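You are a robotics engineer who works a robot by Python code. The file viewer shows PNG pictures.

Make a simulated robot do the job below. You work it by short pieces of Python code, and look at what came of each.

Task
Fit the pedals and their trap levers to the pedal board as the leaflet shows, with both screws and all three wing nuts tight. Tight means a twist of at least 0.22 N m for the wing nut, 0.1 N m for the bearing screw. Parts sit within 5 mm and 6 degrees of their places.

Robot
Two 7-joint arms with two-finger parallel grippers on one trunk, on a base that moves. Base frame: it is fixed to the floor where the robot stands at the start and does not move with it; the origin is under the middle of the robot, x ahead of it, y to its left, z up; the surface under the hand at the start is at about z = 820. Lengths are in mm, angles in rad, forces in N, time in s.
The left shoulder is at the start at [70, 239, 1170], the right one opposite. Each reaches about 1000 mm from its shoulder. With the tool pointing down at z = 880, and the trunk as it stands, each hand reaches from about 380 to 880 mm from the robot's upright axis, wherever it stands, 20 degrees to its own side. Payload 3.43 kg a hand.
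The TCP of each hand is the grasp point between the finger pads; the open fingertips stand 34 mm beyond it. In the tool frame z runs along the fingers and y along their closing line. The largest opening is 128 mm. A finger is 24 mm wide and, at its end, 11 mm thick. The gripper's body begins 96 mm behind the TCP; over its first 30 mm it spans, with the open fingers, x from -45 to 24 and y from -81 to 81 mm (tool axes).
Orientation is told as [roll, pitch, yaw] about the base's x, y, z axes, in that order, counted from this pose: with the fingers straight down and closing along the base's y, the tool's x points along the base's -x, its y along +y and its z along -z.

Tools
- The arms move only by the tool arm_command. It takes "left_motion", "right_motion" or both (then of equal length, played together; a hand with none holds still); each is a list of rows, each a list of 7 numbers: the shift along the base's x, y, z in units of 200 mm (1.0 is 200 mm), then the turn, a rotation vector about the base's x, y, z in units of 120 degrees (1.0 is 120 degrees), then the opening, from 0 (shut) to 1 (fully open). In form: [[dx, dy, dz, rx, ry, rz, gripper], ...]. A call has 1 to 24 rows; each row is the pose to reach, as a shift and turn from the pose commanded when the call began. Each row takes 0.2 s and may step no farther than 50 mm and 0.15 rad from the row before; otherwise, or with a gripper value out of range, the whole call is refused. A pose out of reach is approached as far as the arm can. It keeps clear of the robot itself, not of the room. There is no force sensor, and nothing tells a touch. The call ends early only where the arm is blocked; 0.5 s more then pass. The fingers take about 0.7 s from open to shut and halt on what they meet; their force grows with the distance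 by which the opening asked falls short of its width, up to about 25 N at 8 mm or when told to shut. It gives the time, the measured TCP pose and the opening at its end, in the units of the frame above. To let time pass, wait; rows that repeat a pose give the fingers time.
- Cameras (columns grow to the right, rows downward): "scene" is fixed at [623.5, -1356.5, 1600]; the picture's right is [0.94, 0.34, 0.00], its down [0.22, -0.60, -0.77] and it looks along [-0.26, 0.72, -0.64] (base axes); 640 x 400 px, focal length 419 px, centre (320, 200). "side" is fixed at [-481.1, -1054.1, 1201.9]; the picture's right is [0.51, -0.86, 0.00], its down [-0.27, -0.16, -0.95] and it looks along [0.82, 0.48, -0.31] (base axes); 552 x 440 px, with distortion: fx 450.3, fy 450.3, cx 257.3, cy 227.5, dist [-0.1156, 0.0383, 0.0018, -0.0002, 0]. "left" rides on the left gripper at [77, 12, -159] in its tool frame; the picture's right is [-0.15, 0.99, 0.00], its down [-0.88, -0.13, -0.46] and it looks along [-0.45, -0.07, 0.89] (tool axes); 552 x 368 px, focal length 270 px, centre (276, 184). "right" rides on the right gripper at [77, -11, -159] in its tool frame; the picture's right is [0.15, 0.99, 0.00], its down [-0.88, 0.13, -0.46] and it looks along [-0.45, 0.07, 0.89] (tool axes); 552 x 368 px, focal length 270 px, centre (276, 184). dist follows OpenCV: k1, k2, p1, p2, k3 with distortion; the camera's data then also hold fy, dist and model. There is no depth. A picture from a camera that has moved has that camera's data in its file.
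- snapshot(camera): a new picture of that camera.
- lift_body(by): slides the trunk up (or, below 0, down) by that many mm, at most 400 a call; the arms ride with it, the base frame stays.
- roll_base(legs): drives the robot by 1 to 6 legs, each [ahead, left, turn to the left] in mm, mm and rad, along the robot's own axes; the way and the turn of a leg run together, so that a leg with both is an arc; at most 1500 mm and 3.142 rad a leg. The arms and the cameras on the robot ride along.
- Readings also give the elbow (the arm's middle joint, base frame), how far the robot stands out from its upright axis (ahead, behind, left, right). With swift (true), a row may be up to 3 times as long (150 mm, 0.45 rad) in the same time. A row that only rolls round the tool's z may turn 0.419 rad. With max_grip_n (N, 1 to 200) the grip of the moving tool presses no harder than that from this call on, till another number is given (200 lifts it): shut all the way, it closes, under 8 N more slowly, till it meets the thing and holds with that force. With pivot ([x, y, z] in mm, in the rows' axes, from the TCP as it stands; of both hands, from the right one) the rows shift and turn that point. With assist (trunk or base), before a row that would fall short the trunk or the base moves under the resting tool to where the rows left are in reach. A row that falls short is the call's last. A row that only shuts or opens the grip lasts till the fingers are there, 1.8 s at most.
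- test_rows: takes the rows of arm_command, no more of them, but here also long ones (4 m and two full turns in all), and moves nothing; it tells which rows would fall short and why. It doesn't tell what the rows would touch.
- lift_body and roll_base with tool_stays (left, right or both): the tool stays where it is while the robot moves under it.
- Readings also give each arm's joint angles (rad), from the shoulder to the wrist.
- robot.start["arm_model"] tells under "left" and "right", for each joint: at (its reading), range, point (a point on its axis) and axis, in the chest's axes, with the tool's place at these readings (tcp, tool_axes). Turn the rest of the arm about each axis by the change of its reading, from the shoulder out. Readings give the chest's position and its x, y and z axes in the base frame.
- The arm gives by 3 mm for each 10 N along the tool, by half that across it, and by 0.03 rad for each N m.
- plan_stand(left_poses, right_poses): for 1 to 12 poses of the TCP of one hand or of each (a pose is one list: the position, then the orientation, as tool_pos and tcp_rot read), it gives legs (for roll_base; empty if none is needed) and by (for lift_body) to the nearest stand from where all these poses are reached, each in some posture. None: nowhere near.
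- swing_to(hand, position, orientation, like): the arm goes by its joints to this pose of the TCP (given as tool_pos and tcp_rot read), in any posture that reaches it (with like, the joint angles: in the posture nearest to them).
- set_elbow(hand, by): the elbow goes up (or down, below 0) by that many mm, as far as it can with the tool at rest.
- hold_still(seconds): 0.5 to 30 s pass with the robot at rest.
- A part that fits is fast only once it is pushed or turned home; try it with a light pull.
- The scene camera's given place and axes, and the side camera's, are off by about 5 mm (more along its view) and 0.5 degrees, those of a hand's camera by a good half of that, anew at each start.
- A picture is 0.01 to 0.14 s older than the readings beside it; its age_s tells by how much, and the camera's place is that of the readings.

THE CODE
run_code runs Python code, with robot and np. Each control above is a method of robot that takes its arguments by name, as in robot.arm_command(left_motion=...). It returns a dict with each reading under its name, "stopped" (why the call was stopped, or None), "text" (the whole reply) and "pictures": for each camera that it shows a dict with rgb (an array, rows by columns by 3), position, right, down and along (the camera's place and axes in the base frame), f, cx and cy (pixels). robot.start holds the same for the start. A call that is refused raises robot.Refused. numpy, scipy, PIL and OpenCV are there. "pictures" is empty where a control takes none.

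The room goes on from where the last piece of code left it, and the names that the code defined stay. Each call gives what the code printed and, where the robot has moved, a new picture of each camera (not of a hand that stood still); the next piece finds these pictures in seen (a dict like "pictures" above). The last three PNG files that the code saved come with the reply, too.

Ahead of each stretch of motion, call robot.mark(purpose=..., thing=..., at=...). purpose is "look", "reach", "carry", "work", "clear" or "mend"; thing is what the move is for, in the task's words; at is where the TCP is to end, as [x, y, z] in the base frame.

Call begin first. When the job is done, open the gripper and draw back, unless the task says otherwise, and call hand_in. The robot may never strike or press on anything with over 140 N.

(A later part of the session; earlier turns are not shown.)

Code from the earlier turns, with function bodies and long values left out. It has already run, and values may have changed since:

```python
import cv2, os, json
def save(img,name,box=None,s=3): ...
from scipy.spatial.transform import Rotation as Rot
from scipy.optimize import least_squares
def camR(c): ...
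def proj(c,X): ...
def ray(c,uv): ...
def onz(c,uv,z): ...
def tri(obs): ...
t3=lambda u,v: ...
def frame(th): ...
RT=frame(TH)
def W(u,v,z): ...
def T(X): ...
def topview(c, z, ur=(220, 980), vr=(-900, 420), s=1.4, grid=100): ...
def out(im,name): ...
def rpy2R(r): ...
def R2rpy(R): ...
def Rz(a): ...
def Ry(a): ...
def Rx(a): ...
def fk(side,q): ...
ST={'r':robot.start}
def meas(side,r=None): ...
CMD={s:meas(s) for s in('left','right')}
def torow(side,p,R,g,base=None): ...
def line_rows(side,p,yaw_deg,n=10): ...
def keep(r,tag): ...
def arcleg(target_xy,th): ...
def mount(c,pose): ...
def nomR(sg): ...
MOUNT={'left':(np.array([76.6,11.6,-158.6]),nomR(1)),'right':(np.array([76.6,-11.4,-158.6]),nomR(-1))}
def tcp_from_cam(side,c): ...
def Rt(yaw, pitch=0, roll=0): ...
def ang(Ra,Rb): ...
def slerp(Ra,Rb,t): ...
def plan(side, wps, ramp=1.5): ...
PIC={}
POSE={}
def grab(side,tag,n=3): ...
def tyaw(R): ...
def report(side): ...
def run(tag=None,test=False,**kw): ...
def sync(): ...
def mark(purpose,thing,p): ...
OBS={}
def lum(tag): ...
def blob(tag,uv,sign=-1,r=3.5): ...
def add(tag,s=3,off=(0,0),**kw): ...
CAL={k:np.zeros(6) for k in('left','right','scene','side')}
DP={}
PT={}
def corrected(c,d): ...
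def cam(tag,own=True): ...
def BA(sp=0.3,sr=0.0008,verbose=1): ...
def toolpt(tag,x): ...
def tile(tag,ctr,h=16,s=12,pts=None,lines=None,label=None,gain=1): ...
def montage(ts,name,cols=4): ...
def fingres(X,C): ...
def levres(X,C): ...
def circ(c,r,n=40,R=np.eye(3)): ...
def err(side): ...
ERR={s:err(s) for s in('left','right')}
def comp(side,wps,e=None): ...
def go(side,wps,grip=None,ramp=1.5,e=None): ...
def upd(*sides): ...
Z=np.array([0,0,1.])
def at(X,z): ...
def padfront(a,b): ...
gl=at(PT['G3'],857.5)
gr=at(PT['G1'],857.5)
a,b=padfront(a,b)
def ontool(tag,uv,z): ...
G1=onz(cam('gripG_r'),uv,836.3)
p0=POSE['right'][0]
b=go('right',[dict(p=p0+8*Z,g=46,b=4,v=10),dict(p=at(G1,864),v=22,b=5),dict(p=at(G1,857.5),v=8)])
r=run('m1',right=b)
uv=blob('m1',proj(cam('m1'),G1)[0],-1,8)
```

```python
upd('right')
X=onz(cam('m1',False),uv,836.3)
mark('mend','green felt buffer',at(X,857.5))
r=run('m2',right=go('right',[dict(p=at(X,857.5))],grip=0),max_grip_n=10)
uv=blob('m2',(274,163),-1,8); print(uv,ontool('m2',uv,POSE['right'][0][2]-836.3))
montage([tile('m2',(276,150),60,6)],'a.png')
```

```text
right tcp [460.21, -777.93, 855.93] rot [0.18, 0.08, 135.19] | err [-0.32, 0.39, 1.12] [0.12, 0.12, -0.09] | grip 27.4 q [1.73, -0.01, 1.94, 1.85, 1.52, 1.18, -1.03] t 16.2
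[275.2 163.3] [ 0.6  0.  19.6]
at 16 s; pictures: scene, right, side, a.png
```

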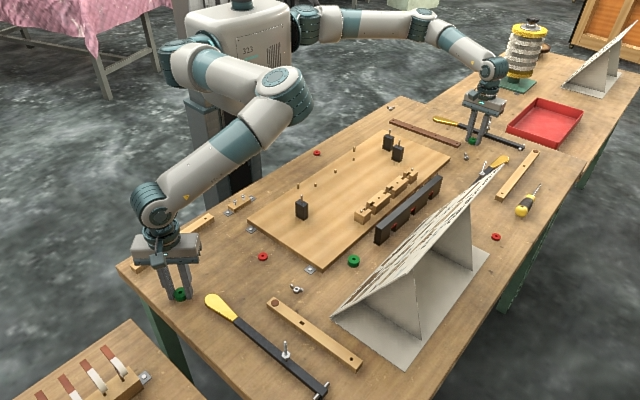

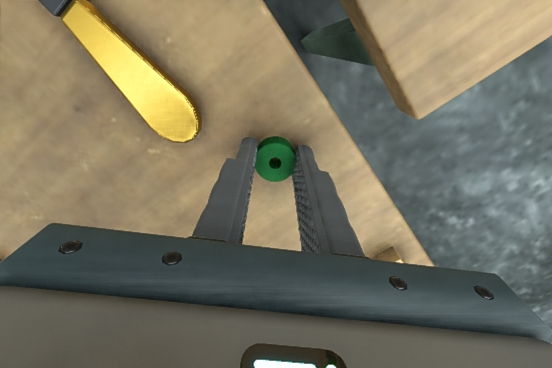

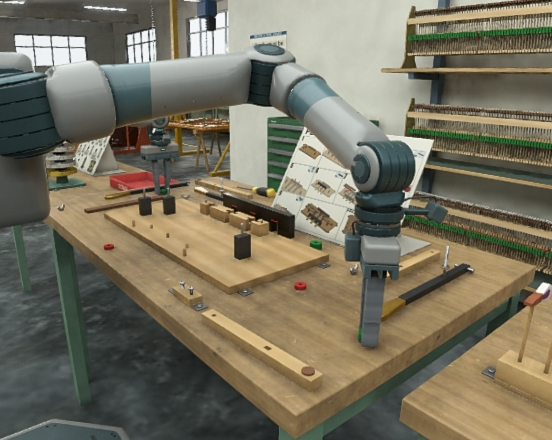

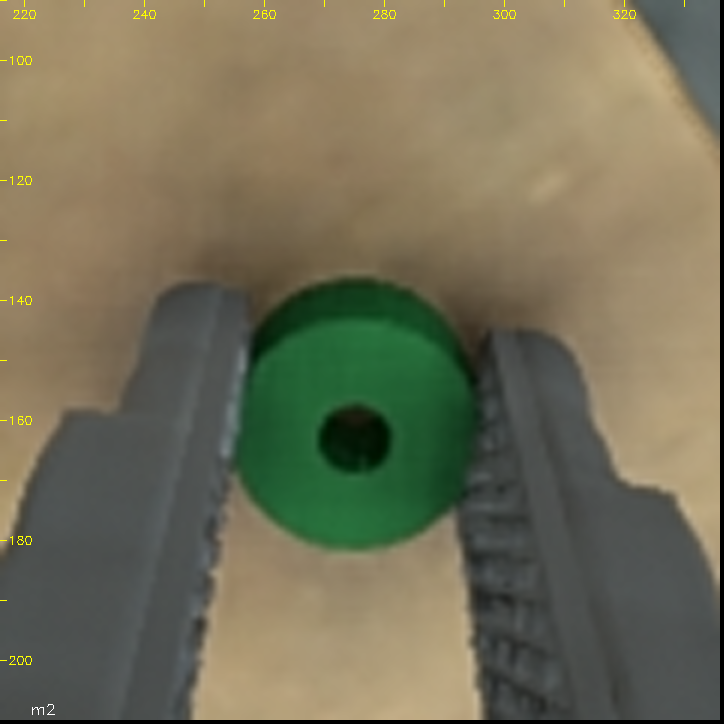

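```python
def handmask(tag):
    e=PIC[tag]; c=cam(tag,False); m=np.full((368,552),255,'uint8'); w=e['grip']/2
    def fill(P3): cv2.fillConvexPoly(m,cv2.convexHull(proj(c,toolpt(tag,P3)).astype('int32')),0)
    for sg in(-1,1): fill([[x,sg*y,z] for x in(-15,15) for y,z in((w-2,38),(w+17,38),(w-2,-96),(w+30,-96),(w+24,5))])
    fill([[x,y,z] for x in(-45,25) for y in(-84,84) for z in(-94,-120)])
    m[290:]=0
    return m
def hp(tag):
    e=PIC[tag]
    if 'hp' not in e: e['hp']=np.log(lum(tag)+10)
    return e['hp']
def patch(tag,X,half,res,c=None,axes=None):
    c=c or cam(tag); g=np.arange(-half,half+res/2,res); A,B=np.meshgrid(g,g); ax=RT if axes is None else axes
    q=proj(c,X+A.reshape(-1,1)*ax[:,0]+B.reshape(-1,1)*ax[:,1])-.5
    return q[:,0].reshape(A.shape).astype('f'),q[:,1].reshape(A.shape).astype('f')
def woodmask(tag):
    e=PIC[tag]
    if 'wm' not in e: e['wm']=handmask(tag)
    return e['wm']
def match(ta,tb,X,half=12,res=.5,srch=3,sig=3.):
    o=[]
    for t,h in((ta,half),(tb,half+srch)):
        mx,my=patch(t,X,h,res)
        if mx.min()<1 or my.min()<1 or mx.max()>550 or my.max()>366: return None
        if cv2.remap(woodmask(t),mx,my,cv2.INTER_NEAREST).min()==0: return None
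        I=cv2.remap(hp(t),mx,my,cv2.INTER_CUBIC); o.append(cv2.GaussianBlur(I,(0,0),.6/res)-cv2.GaussianBlur(I,(0,0),sig/res))
    C=cv2.matchTemplate(o[1],o[0],cv2.TM_CCOEFF_NORMED); j,i=np.unravel_index(C.argmax(),C.shape)
    if min(i,j)==0 or max(i,j)==len(C)-1: return None
    H=np.array([[C[j,i+1]+C[j,i-1]-2*C[j,i],(C[j+1,i+1]+C[j-1,i-1]-C[j+1,i-1]-C[j-1,i+1])/4],[0,C[j+1,i]+C[j-1,i]-2*C[j,i]]]); H[1,0]=H[0,1]
    d=-np.linalg.solve(H,[(C[j,i+1]-C[j,i-1])/2,(C[j+1,i]-C[j-1,i])/2])
    d=(np.array([i,j])+d)*res-srch
    return d,C[j,i],-np.linalg.eigvalsh(H).max()/res**2,np.abs(o[0]).max()
def relcheck(ta,tb,pts):
    ob=[]
    for X in pts:
        m=match(ta,tb,X)
        if m and m[1]>.75 and m[2]>.03 and m[3]<.15: ob.append((X,proj(cam(tb),X+RT@np.r_[m[0],0])[0]))
    X=np.array([o[0] for o in ob]); uv=np.array([o[1] for o in ob]); c=cam(tb)
    r=least_squares(lambda d:(proj(corrected(c,d),X)-uv).ravel(),np.zeros(6),loss='soft_l1',f_scale=.2,x_scale=[1,1,1,.003,.003,.003])
    sd=np.sqrt(np.diag(np.linalg.inv(r.jac.T@r.jac)))*np.std(r.fun)
    print(ta,tb,len(ob),'rms',round(np.std(r.fun),2),np.round(r.x[:3],2).tolist(),np.round(np.degrees(r.x[3:]),2).tolist(),'sd',np.round(sd[:3],2).tolist(),np.round(np.degrees(sd[3:]),2).tolist())
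for t in list(DP): DP[t]=np.zeros(6)
pts=[W(u,v,820) for u in range(340,600,14) for v in range(-815,-540,14)]
relcheck('m1','m2',pts); relcheck('m1','gripG_r',pts); relcheck('m2','gripG_r',pts); relcheck('hovG_r','gripG_r',pts); relcheck('hovG_r','m1',pts)
pts=[W(u,v,820) for u in range(420,820,14) for v in range(170,400,14)]
relcheck('hovG_l','gripG_l',pts)
for t,e in PIC.items():
    if 'tcp' in e: print(t,np.round(T(e['pose'][0]-e['tcp'][0]),1),np.round(np.degrees(T(Rot.from_matrix(e['pose'][1]@e['tcp'][1].T).as_rotvec())),2).tolist())
```

```text
m1 m2 45 rms 0.71 [-0.11, 1.58, -0.8] [-0.09, -0.03, 0.04] sd [1.33, 1.5, 1.21] [0.38, 0.38, 0.2]
m1 gripG_r 21 rms 0.16 [-0.38, -1.81, -3.11] [0.56, -0.2, 0.1] sd [0.56, 0.75, 0.72] [0.19, 0.18, 0.12]
m2 gripG_r 24 rms 0.11 [-0.13, -2.22, -1.58] [0.17, -0.1, 0.08] sd [0.28, 0.42, 0.38] [0.11, 0.09, 0.06]
hovG_r gripG_r 72 rms 0.19 [-1.21, -1.45, -1.73] [0.06, 0.02, 0.06] sd [0.19, 0.29, 0.11] [0.08, 0.05, 0.02]
hovG_r m1 29 rms 0.2 [-1.01, -0.26, -0.41] [-0.16, -0.0, -0.1] sd [0.5, 0.67, 0.51] [0.18, 0.14, 0.07]
hovG_l gripG_l 36 rms 0.43 [0.31, 1.3, -0.13] [0.1, 0.05, 0.11] sd [0.7, 2.03, 0.72] [0.62, 0.16, 0.07]
start_l [-0.8  0.6 -0.3] [0.02, -0.01, 0.03]
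stand_l [-0.3 -1.1  0.8] [-0.03, 0.02, -0.06]
start_r [-1.2  0.9  0.4] [0.03, 0.19, 0.04]
stand_r [-0.  -0.5  0.6] [-0.09, -0.15, -0.03]
leaf [ 0.1 -0.3 -0.1] [-0.04, -0.08, 0.0]
hovG_l [-1.   0.1 -1.5] [-0.03, 0.14, -0.08]
hovG_r [-3.1 -0.1  0. ] [0.1, 0.04, 0.1]
gripG_l [-1.1  0.6  0.7] [-0.06, 0.02, -0.06]
gripG_r [-0.1 -0.5  1.5] [0.11, -0.04, 0.02]
m1 [-0.7  0.9  0.5] [-0.09, -0.17, -0.03]
m2 [-1.5  0.9  0.4] [-0.02, -0.03, 0.03]
at 16 s; pictures: none, as the robot has not moved
```

```python
BIAS=W(-0.9,0.15,0.3)
def fuse(e):
    if 'raw' in e: return
    e['raw']=e['tcp']; p=(e['tcp'][0]+e['pose'][0]-BIAS)/2; R=slerp(e['tcp'][1],e['pose'][1],.5); e['tcp']=(p,R)
    t,M=MOUNT[e['cam']]; c=dict(e['pic']); c['position']=p+R@t; c['right'],c['down'],c['along']=M@R.T; e['pic']=c
for t,e in PIC.items():
    if 'tcp' in e: fuse(e)
_grab=grab
def grab(side,tag,n=4):
    e=_grab(side,tag,n); fuse(e); POSE[side]=e['tcp']; return e
POSE['left']=PIC['gripG_l']['tcp']; POSE['right']=PIC['m2']['tcp']; upd('left','right')
BA(sp=.5,sr=.001,verbose=0)
pegL=onz(cam('stand_l'),OBS['stand_l','pegL'][0],846); print(T(pegL))
pl=at(pegL,938); pr=W(440,-520,960)
a=go('left',[dict(p=POSE['left'][0]+110*Z,b=60),dict(p=W(440,-60,975),b=40),dict(p=pl,R=Rt(90),v=25)])
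b=go('right',[dict(p=POSE['right'][0]+90*Z,b=60,v=30),dict(p=pr,R=Rt(165),v=25)])
run(left=a,right=b,test=True)
mark('carry','green felt buffers',pl)
r=run('hp1',left=a,right=b)
save(PIC['hp1_l']['pic']['rgb'],'a.png',(0,0,552,290),3)
save(PIC['hp1_r']['pic']['rgb'],'b.png',(0,0,552,290),3)
```

```text
cost 89.7 dof 180
left [-2.16, -1.05, 1.36] [-0.12, 0.21, -0.07] sd [0.3, 0.36, 0.43] [0.09, 0.07, 0.05]
right [0.63, 1.38, 2.31] [0.18, -0.01, 0.07] sd [0.34, 0.4, 0.43] [0.1, 0.08, 0.06]
scene [0.99, 0.31, -7.54] [-0.75, -0.54, 0.67] sd [1.79, 2.55, 1.15] [0.12, 0.08, 0.05]
side [1.0, 0.47, 1.29] [-0.47, 0.11, -0.09] sd [1.16, 1.44, 1.42] [0.09, 0.08, 0.07]
[418.  -87.8 846. ]
15 rows: right hand would fall short: row 14, 15 (row 14: the arm would meet the robot's body; short by 11.0 mm and 0.017 rad; another posture of the arm reaches the last pose; with assist the robot looks for a place from which the rows are in reach)
left tcp [420.25, -83.28, 944.19] rot [-0.03, -0.22, 90.02] | err [2.39, 4.89, 7.05] [-0.06, -0.07, -0.19] | grip 27.1 q [1.65, 0.6, -1.61, 2.35, -1.52, 1.54, 0.18] t 21.2
right tcp [441.6, -536.5, 960.12] rot [0.33, 0.04, 162.9] | err [0.98, -15.75, 1.27] [-0.22, 0.15, -2.18] | grip 27.4 q [2.43, -0.28, 2.57, 2.31, 1.14, 0.62, -1.07] t 21.2
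at 21 s; pictures: scene, right, left, side, a.png, b.png
```

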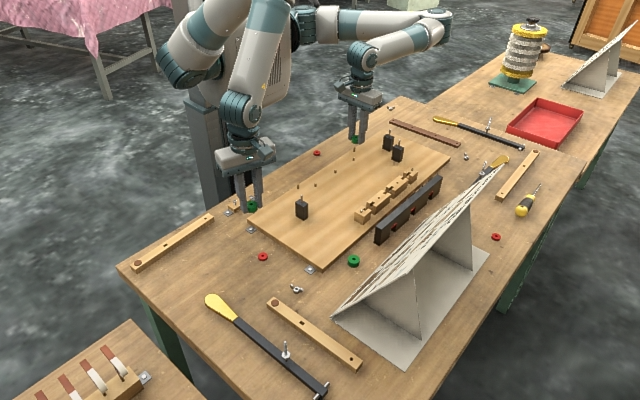

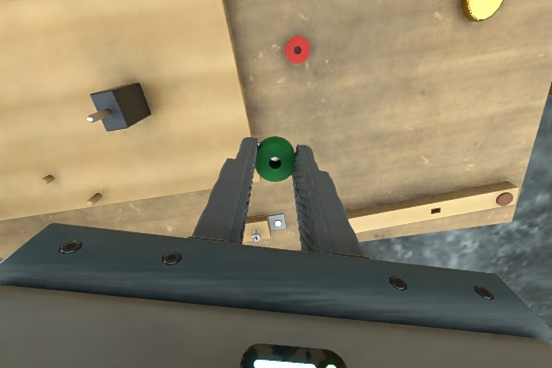

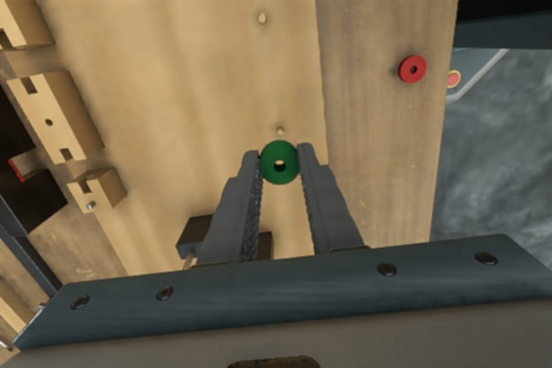

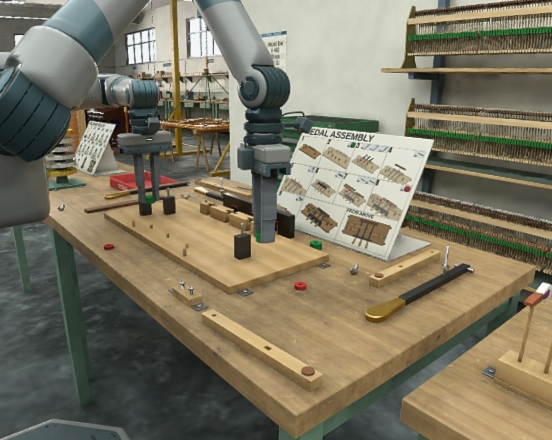

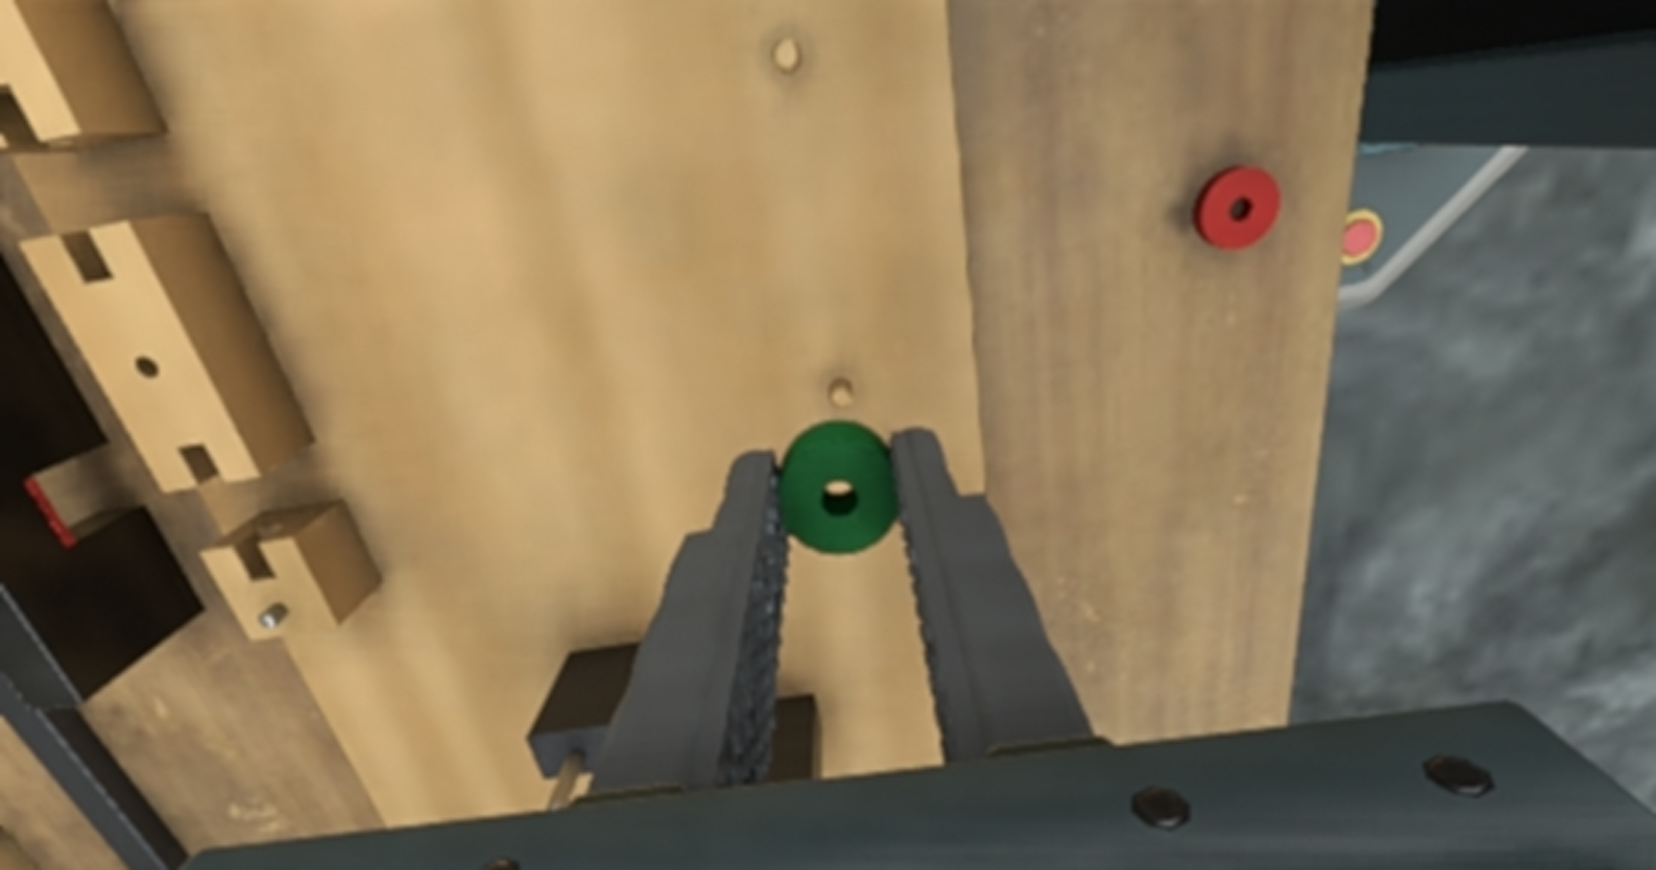

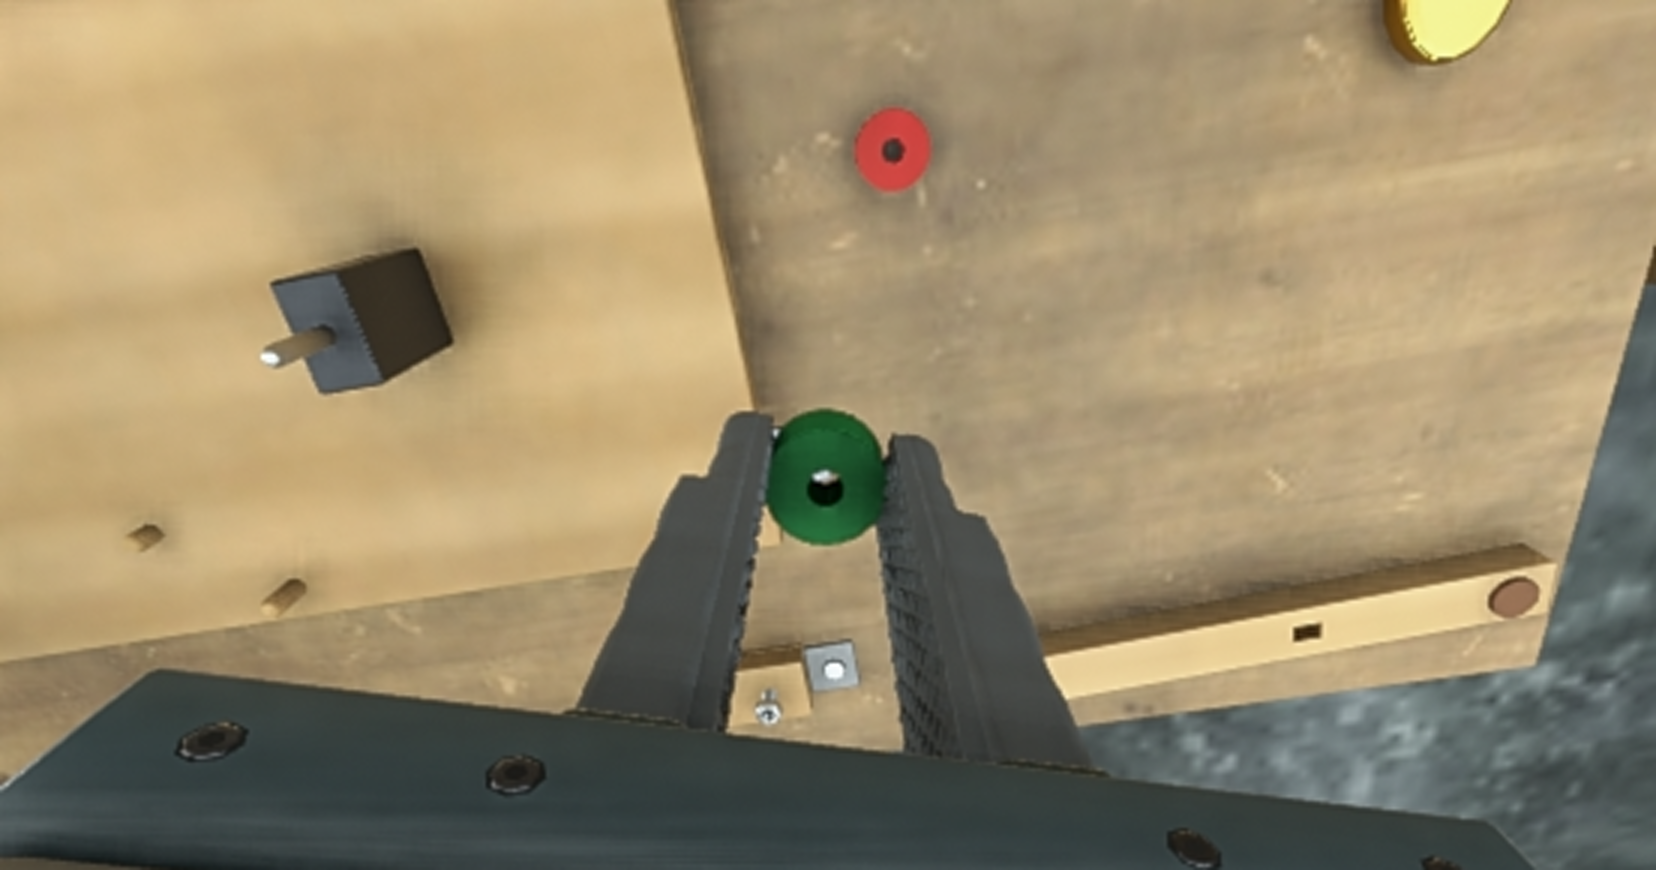

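```python
print(r['text']); print(r['stopped'])
def chest(r=None):
    r=r or ST['r']; return np.array(r['chest position']),np.array(r['chest axes']).T
def swivel(side,q):
    p,R,pts=fk(side,q); sh,el,wr=pts[1],pts[3],pts[5]; n=(wr-sh)/np.linalg.norm(wr-sh)
    up=Z-n*n[2]; up/=np.linalg.norm(up); o=np.cross(up,n)*(1 if side=='left' else -1); d=el-sh
    return np.degrees(np.arctan2(d@o,d@up)),sh,el,wr
for t,e in PIC.items():
    if 'q' in e: print(t,*swivel(e['cam'],e['q']))
```

```text
time: 21.2
left_tool_pos: [358.1, -234.5, 944.4]
left_tcp_rot: [0.0, -0.003, 1.188]
left_grip_width: 27.1
left_joint angles: [1.649, 0.595, -1.606, 2.351, -1.522, 1.538, 0.185]
left_elbow: [508.5, 67.5, 1195.3]
right_tool_pos: [207.2, -662.4, 961.4]
right_tcp_rot: [0.006, 0.001, 2.459]
right_grip_width: 27.4
right_joint angles: [2.428, -0.278, 2.567, 2.306, 1.141, 0.618, -1.072]
right_elbow: [213.1, -451.4, 1462.4]
right hand out of reach, approached as far as the arm can: row 14 (row 14: the arm would meet the robot's body; short by 10.0 mm and 0.017 rad)
left joints allow a turn about the tool's z of: [3.142, -2.793]
right joints allow a turn about the tool's z of: [0.0, -1.92]
trunk travel left (down, up): [-646.0, 294.0]
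robot x, y, heading: [-75.0, -183.4, -0.388]
stands out: [538.0, 299.0, 521.0, 406.0]
chest position: [-68.9, -186.2, 1165.9]
chest axes: [[0.9262, -0.3771, -0.0038], [0.3771, 0.9262, -0.0004], [0.0036, -0.0011, 1.0]]
None
stand_l 88.1926507298812 [ 66.  241.1   0.2] [464.  321.1 140.7] [512.8  -4.8 216.5]
stand_r -78.47153852002955 [  66.  -237.8    0.9] [ 383.9 -443.7  203.7] [  69.2 -567.5  201.9]
leaf 71.01665018849107 [ 66.  241.1   0.2] [474.8 130.4  71.9] [ 511.7 -198.1    0.4]
hovG_l 89.50906538164188 [ 66.  241.1   0.2] [324.9 583.4  17.7] [641.2 464.1  26.5]
hovG_r -68.24865153629638 [  66.  -237.8    0.9] [ 476.  -240.2  129. ] [ 402.7 -554.    26.4]
gripG_l 85.10437502863167 [ 66.  241.1   0.2] [309.3 594.5 -21.4] [635.  515.9 -67.4]
gripG_r -68.56922868010875 [  66.  -237.8    0.9] [ 490.9 -242.8   63.8] [ 407.  -542.8  -67.8]
m1 -68.63941527261906 [  66.  -237.8    0.9] [ 490.8 -265.2   58.9] [ 451.4 -576.7  -66.8]
m2 -68.612674734483 [  66.  -237.8    0.9] [ 491.  -264.3   58. ] [ 450.8 -575.3  -68.6]
hp1_l 87.29044700788424 [ 66.  241.1   0.2] [437.9 454.2  29.3] [408.7 117.5  18.1]
hp1_r -32.15359931103048 [  66.  -237.8    0.9] [ 358.5 -136.9  298.9] [ 431.4 -334.5   34.4]
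at 21 s; pictures: none, as the robot has not moved
```

```python
CMD['left']=(a[13][0],a[13][1]); CMD['right']=(POSE['right'][0]-ERR['right'][0],POSE['right'][1]); upd('left','right'); report('left')
_run=run
def run(tag=None,**kw):
    mo={s:kw[s] for s in('left','right') if s in kw}
    if 'assist' not in kw:
        n=max(len(m) for m in mo.values()); mm={s:list(m)+[m[-1]]*(n-len(m)) for s,m in mo.items()}
        k=int(np.ceil(n/24)); idx=sorted(set(range(n-1,-1,-k)))
        t=robot.test_rows(**{s+'_motion':[torow(s,*mm[s][i]) for i in idx] for s in mm})['text']
        if 'short' in t: raise RuntimeError('not run: '+t)
    r=_run(tag,**kw)
    if 'out of reach' in r['text'] or 'blocked' in r['text']: print('!!!',r['text'])
    return r
add('hp1_l',R1=(1240,208,-5),shL=(147,367,-5),cpL=(268,617),pegM=(786,54),pegL=(841,394))
add('hp1_r',R2=(892,150,-5.5),pinR=(268,356),pegR=(137,540),dowR=(269,605),hb1=(833,669,4.5),Cs=(1307,632,-6),Cp=(1513,597))
add('hp1_r',tFR=(1536,663)); OBS.pop(('scene','tFR')); OBS.pop(('side','tFR'))
BA(sp=.5,sr=.001)
def cyl(c,top,r,h):
    return [proj(c,circ(top,r)),proj(c,circ(top-h*Z,r))]
ts=[]
for tag,n in(('hp1_l','pegL'),('hp1_l','pegM'),('hp1_r','pegR'),('hp1_r','dowR'),('hp1_r','pinR'),('hp1_l','cpL'),('stand_l','pegL'),('stand_l','pegR')):
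    c=cam(tag); X=PT[n]; ts.append(tile(tag,proj(c,X)[0],h=12,s=18,pts=proj(c,[X,at(X,{'pin':891,'cpL':869}.get(n[:3],836))]),label=tag+' '+n))
montage(ts,'a.png')
```

```text
left tcp [420.25, -83.28, 944.19] rot [-0.03, -0.22, 90.02] | err [-1.04, 0.55, 1.27] [-0.04, -0.07, -0.17] | grip 27.1 q [1.65, 0.6, -1.61, 2.35, -1.52, 1.54, 0.18] t 21.2
cost 108.8 dof 201
left [-2.13, -0.95, 1.38] [-0.14, 0.21, -0.08] sd [0.28, 0.35, 0.41] [0.09, 0.06, 0.05]
right [0.42, 1.37, 2.56] [0.18, -0.07, 0.06] sd [0.29, 0.37, 0.42] [0.09, 0.06, 0.06]
scene [0.35, 0.39, -6.71] [-0.75, -0.58, 0.67] sd [1.73, 2.52, 1.14] [0.12, 0.08, 0.05]
side [1.06, 0.52, 1.68] [-0.47, 0.12, -0.09] sd [1.14, 1.41, 1.38] [0.09, 0.08, 0.07]
  gripG_l [0.29, 0.35, 0.12] [0.01, -0.03, 0.01]
  gripG_r [-0.11, 0.04, -0.34] [0.0, 0.02, 0.01]
  hovG_l [0.22, -0.2, -0.15] [-0.02, -0.01, -0.02]
  hovG_r [0.15, 0.24, 0.22] [0.01, -0.02, -0.0]
  hp1_l [0.16, 0.11, 0.09] [0.01, -0.01, -0.01]
  hp1_r [0.86, -0.1, 0.39] [-0.01, -0.09, -0.01]
  stand_l [0.4, -0.15, 0.28] [-0.03, -0.0, 0.0]
  stand_r [0.28, 0.16, -0.04] [0.02, -0.03, 0.01]
  start_l [-0.14, 0.5, -0.01] [0.05, 0.0, -0.0]
  start_r [-0.42, 0.22, 0.05] [0.01, 0.08, -0.03]
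Ap [842.0, 379.2, 840.1]; Ar [852.3, 76.6, 837.9]; As [845.8, 266.4, 837.9]; Bp [641.7, -655.1, 840.1]; Br [850.3, -646.4, 837.9]; Bs [720.4, -651.6, 837.8]; Cp [312.2, -796.3, 840.1]; Cr [297.2, -587.7, 837.9]; Cs [306.4, -717.8, 837.8]; G1 [417.4, -744.5, 836.3]; G2 [687.7, -430.4, 836.3]; G3 [646.1, 312.5, 836.3]; N1 [643.7, -589.3, 828.7]; N2 [678.6, 199.2, 828.7]; R1 [287.2, -121.6, 828.4]; R2 [507.6, -570.3, 828.3]; bBL [614.0, 162.9, 824.9]; bBR [622.2, -521.5, 824.9]; bFR [408.4, -523.8, 824.9]; cBL [644.1, 152.6, 835.8]; cBR [653.0, -507.7, 835.9]; cFL [370.8, 147.4, 835.8]; cFR [379.4, -510.8, 835.7]; cap0 [613.2, 256.7, 830.7]; cap1 [531.0, 252.2, 830.7]; cap2 [436.3, 247.0, 830.6]; cap3 [354.0, 242.4, 830.7]; cpL [613.5, -49.3, 874.5]; dowR [390.2, -318.7, 852.2]; hb1 [308.4, -522.1, 824.9]; hb2 [307.8, -433.3, 824.9]; pegL [418.0, -87.1, 845.1]; pegM [419.2, -181.9, 845.1]; pegR [420.7, -276.6, 845.1]; pinLB [521.3, 9.7, 914.3]; pinLF [461.2, 44.0, 914.3]; pinR [487.5, -405.1, 914.4]; shL [613.6, -131.7, 869.7]; shR [614.9, -226.9, 869.7]; tFR [259.5, -832.9, 819.7]
  big start_r dowR [0.9 1.7]
at 21 s; pictures: a.png
```

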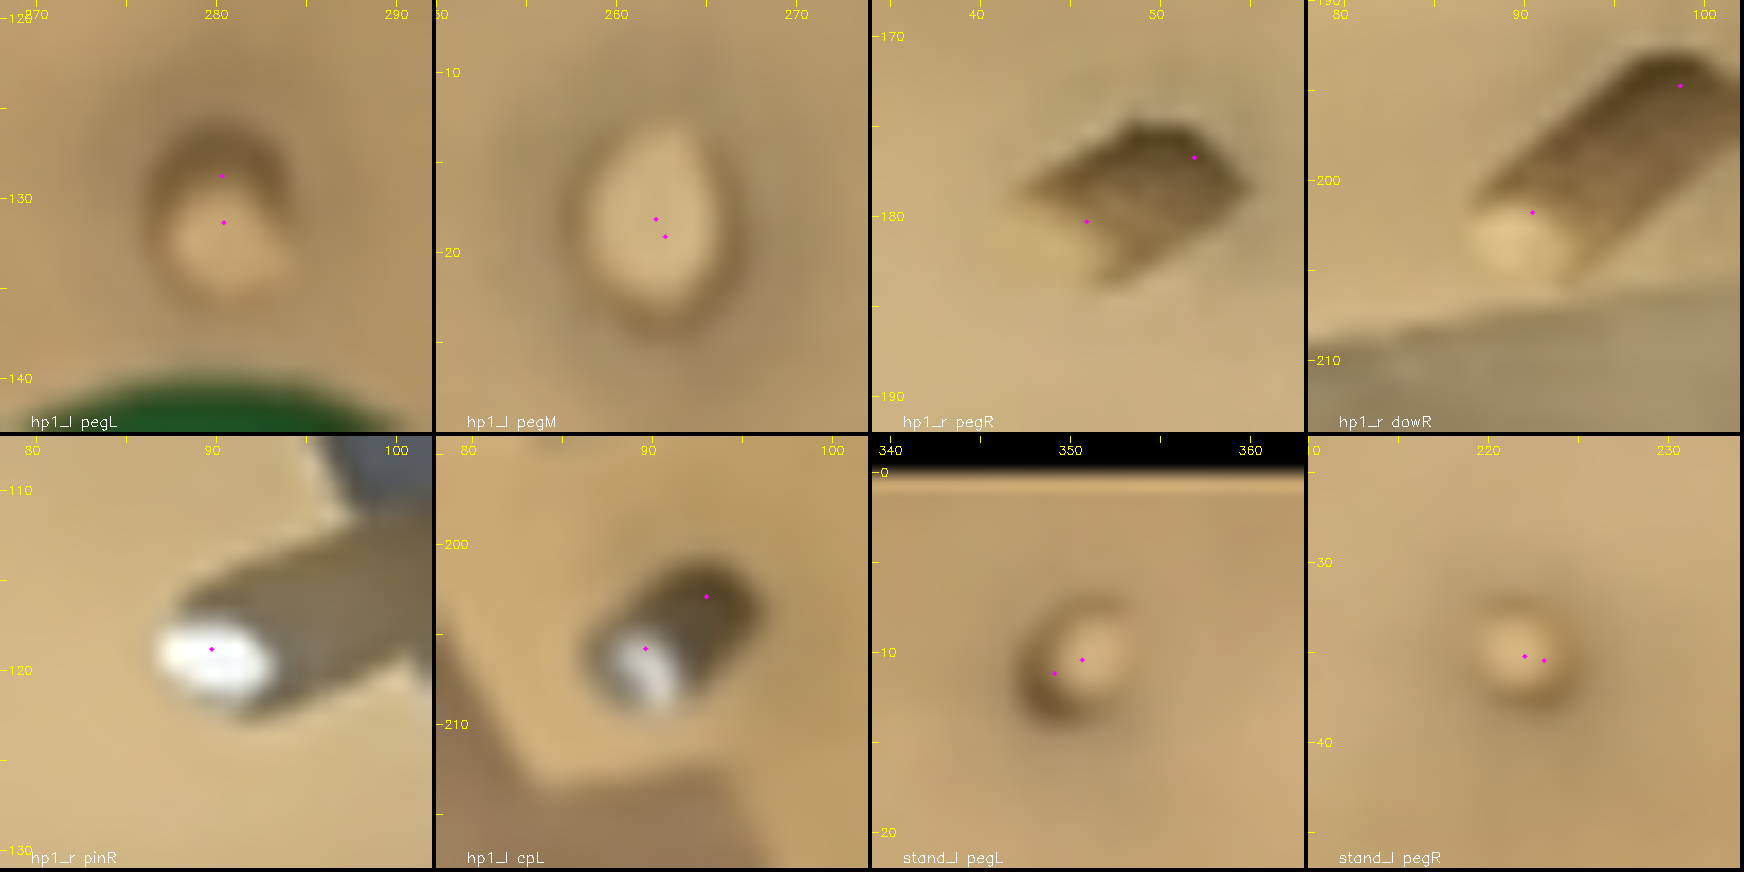

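```python
def truepose(tag):
    e=PIC[tag]; c0=cam(tag,False); c1=cam(tag); p,R=e['tcp']; dR=camR(c1).T@camR(c0)
    return c1['position']+dR@(p-c0['position']),dR@R
def usetrue(tag):
    s=PIC[tag]['cam']; POSE[s]=truepose(tag); upd(s)
def edgepts(tag,curve,nrm,span=2.5,sign=0,chan=None,minc=4):
    # subpixel edges along normals of projected points
    I=lum(tag) if chan is None else chan; t=np.arange(-span-1,span+1.01,.25)
    Q=curve[:,None,:]+t[None,:,None]*nrm[:,None,:]-.5
    V=cv2.remap(I,Q[...,0].astype('f'),Q[...,1].astype('f'),cv2.INTER_CUBIC,borderMode=cv2.BORDER_REPLICATE)
    G=V[:,8:]-V[:,:-8]; G=np.abs(G) if sign==0 else G*sign; tt=t[4:-4]
    i=G.argmax(1); ok=(i>0)&(i<len(tt)-1)&(G.max(1)>minc); i=np.clip(i,1,len(tt)-2); k=np.arange(len(i))
    den=G[k,i-1]+G[k,i+1]-2*G[k,i]; d=tt[i]+.25*np.clip((G[k,i-1]-G[k,i+1])/2/np.where(den==0,-1,den),-1,1)
    return curve+d[:,None]*nrm,ok
def fitcirc(tag,x,r,arcs,sign=0,chan=None,span=1.5,fixr=False):
    # circle in a plane of tool z; x is its centre in the tool frame
    c=cam(tag,False); x=np.array(x,float); a=np.radians(np.concatenate([np.arange(*k,6) for k in arcs])); U=np.stack([np.cos(a),np.sin(a),0*a],1)
    for it in range(3):
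        q=proj(c,toolpt(tag,x+r*U)); n=proj(c,toolpt(tag,x+(r+.1)*U))-q; n/=np.linalg.norm(n,axis=1)[:,None]
        e,ok=edgepts(tag,q,n,span,sign,chan); Pp=np.array([ontool(tag,u,x[2])[:2] for u in e[ok]])
        s=least_squares(lambda y:np.r_[np.linalg.norm(Pp-y[:2],axis=1)-y[2],(y[2]-r)*(100 if fixr else 0)],[*x[:2],r],loss='soft_l1',f_scale=.15); x[:2]=s.x[:2]; r=s.x[2]
    return x,r,round(float(np.std(s.fun)),2)
zt=truepose('gripG_l')[0][2]-836.1; print(zt)
for t in('gripG_l','hp1_l'):
    rgb=PIC[t]['pic']['rgb'].astype('f')
    print(t,'top rim',fitcirc(t,[1.3,0,zt],15,[(125,236)],chan=rgb[...,0].copy(),sign=1,fixr=True),'bottom rim',fitcirc(t,[1.3,0,zt+16],15,[(-55,56)],chan=rgb[...,0].copy(),sign=1,fixr=True),'hole',fitcirc(t,[1.3,0,zt],4,[(0,360)] if t[0]=='g' else [(70,290)],sign=1))
p,R=truepose('gripG_l'); print('at pick',R.T@(PT['G3']-p))
```

```text
20.87952411980791
gripG_l top rim (array([ 1.4,  0.2, 20.9]), np.float64(14.99996066035541), 0.07) bottom rim (array([ 0.7,  0.2, 36.9]), np.float64(14.999966792512556), 0.09) hole (array([ 1. ,  0.3, 20.9]), np.float64(4.2206527659825115), 0.07)
hp1_l top rim (array([ 1.6,  0.2, 20.9]), np.float64(14.999968569963492), 0.1) bottom rim (array([ 0.6,  0.2, 36.9]), np.float64(14.999965093269683), 0.1) hole (array([ 1.2,  0.3, 20.9]), np.float64(4.291152921789222), 0.08)
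at pick [ 1.1  1.3 20.7]
at 21 s; pictures: none, as the robot has not moved
```

```python
usetrue('hp1_l')
HOLD={'left':np.array([1.1,0.25,36.9])}
def tcp_for(X,R,x): return np.array(X)-R@np.array(x)
R=Rt(90); tp=tcp_for(at(PT['pegL'],851),R,HOLD['left'])
mark('carry','green felt buffer',tp-15*Z)
r=run('lp1',left=go('left',[dict(p=tp+25*Z,R=R,v=30,b=10),dict(p=tp,v=12)]))
save(PIC['lp1']['pic']['rgb'],'a.png',(0,0,552,290),3)
```

```text
left tcp [418.84, -85.61, 886.86] rot [-0.18, 0.06, 90.04] | err [-0.56, 1.1, 0.21] [-0.1, -0.24, -0.14] | grip 27.1 q [1.56, 0.59, -1.7, 2.35, -1.68, 1.48, 0.2] t 22.6
at 23 s; pictures: scene, left, side, a.png
```

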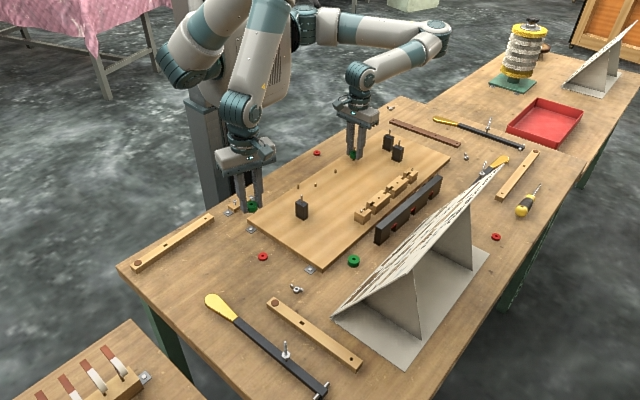

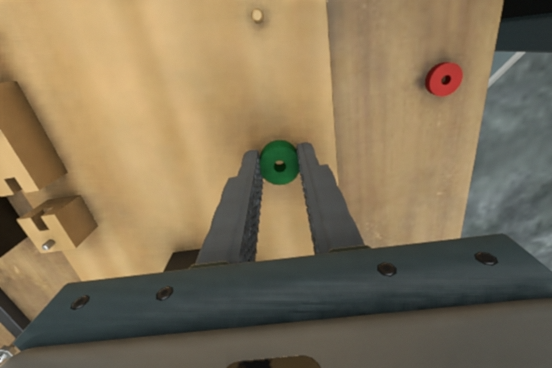

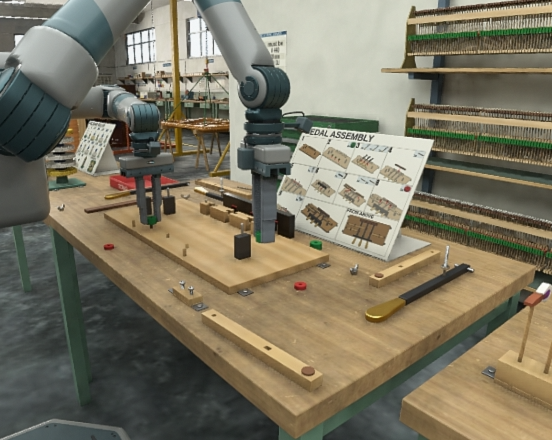

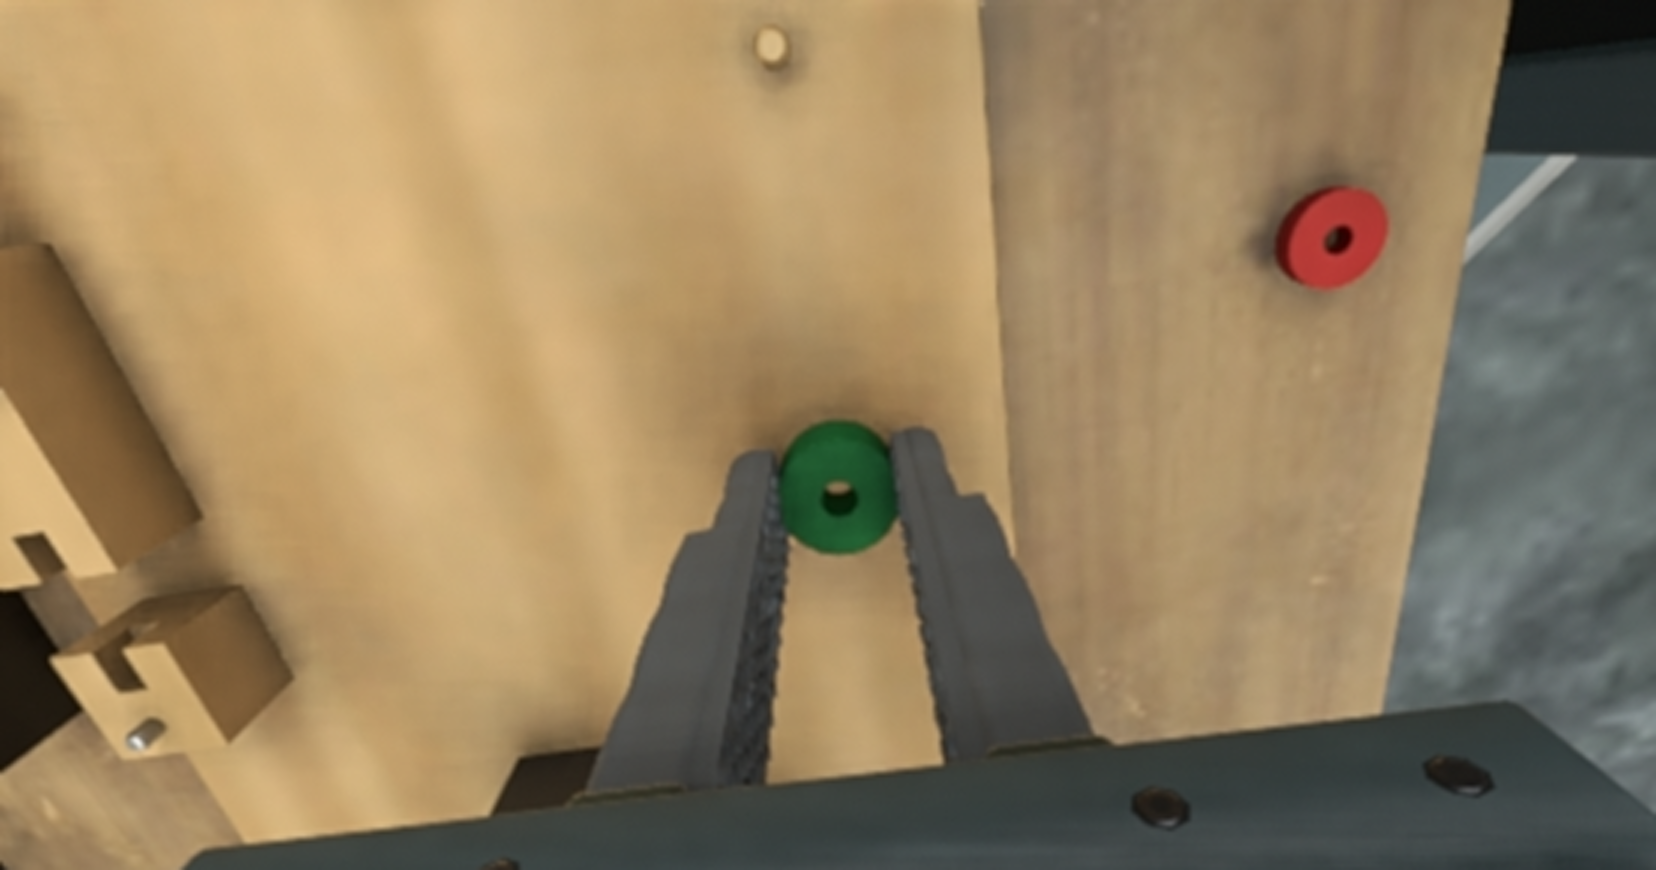

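```python
def localize(tag,sp=.5,sr=.001,show=True):
    ob=[(n,*OBS[t,n]) for t,n in OBS if t==tag and n in PT]; e=PIC[tag]; sc=np.array([sp]*3+[sr]*3)
    X=np.array([PT[o[0]] for o in ob]); uv=np.array([o[1] for o in ob]); s=np.array([o[2] for o in ob])[:,None]
    f=lambda x:np.r_[((proj(corrected(e['pic'],CAL[e['cam']]+x*sc),X)-uv)/np.hypot(s,.15)).ravel(),x]
    r=least_squares(f,np.zeros(6),loss='soft_l1',f_scale=2); DP[tag]=r.x*sc
    if show: print(tag,'dp',np.round(DP[tag][:3],2).tolist(),np.round(np.degrees(DP[tag][3:]),2).tolist(),{o[0]:np.round(proj(cam(tag),PT[o[0]])[0]-o[1],1).tolist() for o in ob})
    usetrue(tag)
add('lp1',R1=(1337,239,-6.5),pegM=(771,46,6),cpL=(140,740))
localize('lp1'); report('left')
p,R=POSE['left']; print(T(p+R@HOLD['left'])-T(PT['pegL']))
```

```text
lp1 dp [-0.05, 0.26, -0.36] [0.01, -0.0, -0.05] {'R1': [0.2, 0.0], 'pegM': [-0.2, 0.3], 'cpL': [-0.5, -0.9]}
left tcp [418.89, -85.53, 887.31] rot [-0.16, 0.05, 90.0] | err [-0.52, 1.18, 0.66] [-0.09, -0.21, -0.18] | grip 27.1 q [1.56, 0.59, -1.7, 2.35, -1.68, 1.48, 0.2] t 22.6
[0.8 0.4 5.3]
at 23 s; pictures: none, as the robot has not moved
```

```python
R=Rt(90); tp=tcp_for(at(PT['pegL'],836),R,HOLD['left'])
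mark('carry','green felt buffer',tp)
r=run('lp2',left=go('left',[dict(p=tp+13*Z,R=R,v=3,b=0),dict(p=tp,v=5)]))
def inhand(tag,uv0=(279.7,166.7),z=20.9,r=8):
    uv=blob(tag,uv0,-1,r); return ontool(tag,uv,z)
def autolm(tag,**kw):
    for n,rr in kw.items():
        q=proj(cam(tag),PT[n])[0]; u=blob(tag,q,np.sign(rr),abs(rr))
        if np.linalg.norm(u-q)<3.5: OBS[tag,n]=(u,.2 if rr<0 else .35)
        else: print('lost',n)
autolm('lp2',R1=-7,pegM=6); localize('lp2'); report('left')
t='lp2'; rgb=PIC[t]['pic']['rgb'].astype('f'); print(fitcirc(t,[1.3,0,zt],15,[(125,236)],chan=rgb[...,0].copy(),sign=1,fixr=True),fitcirc(t,[1.3,0,zt],4,[(70,290)],sign=1))
montage([tile('lp1',(276,160),40,9,gain=1.5),tile('lp2',(276,160),40,9,gain=1.5)],'a.png')
```

```text
left tcp [417.81, -85.44, 873.6] rot [-0.16, 0.01, 90.05] | err [-0.92, 1.71, 1.36] [-0.09, -0.37, -0.14] | grip 27.1 q [1.54, 0.58, -1.71, 2.35, -1.71, 1.48, 0.2] t 23.9
lp2 dp [0.08, 0.1, -0.44] [-0.0, -0.02, 0.0] {'R1': [0.1, -0.0], 'pegM': [-0.2, 0.0]}
left tcp [417.64, -85.54, 874.04] rot [-0.14, 0.01, 90.06] | err [-1.08, 1.62, 1.8] [-0.09, -0.35, -0.12] | grip 27.1 q [1.54, 0.58, -1.71, 2.35, -1.71, 1.48, 0.2] t 23.9
(array([ 1.5,  0.2, 20.9]), np.float64(14.999959959465457), 0.1) (array([ 1.4,  0.3, 20.9]), np.float64(4.500718545433672), 0.08)
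at 24 s; pictures: scene, left, side, a.png
```

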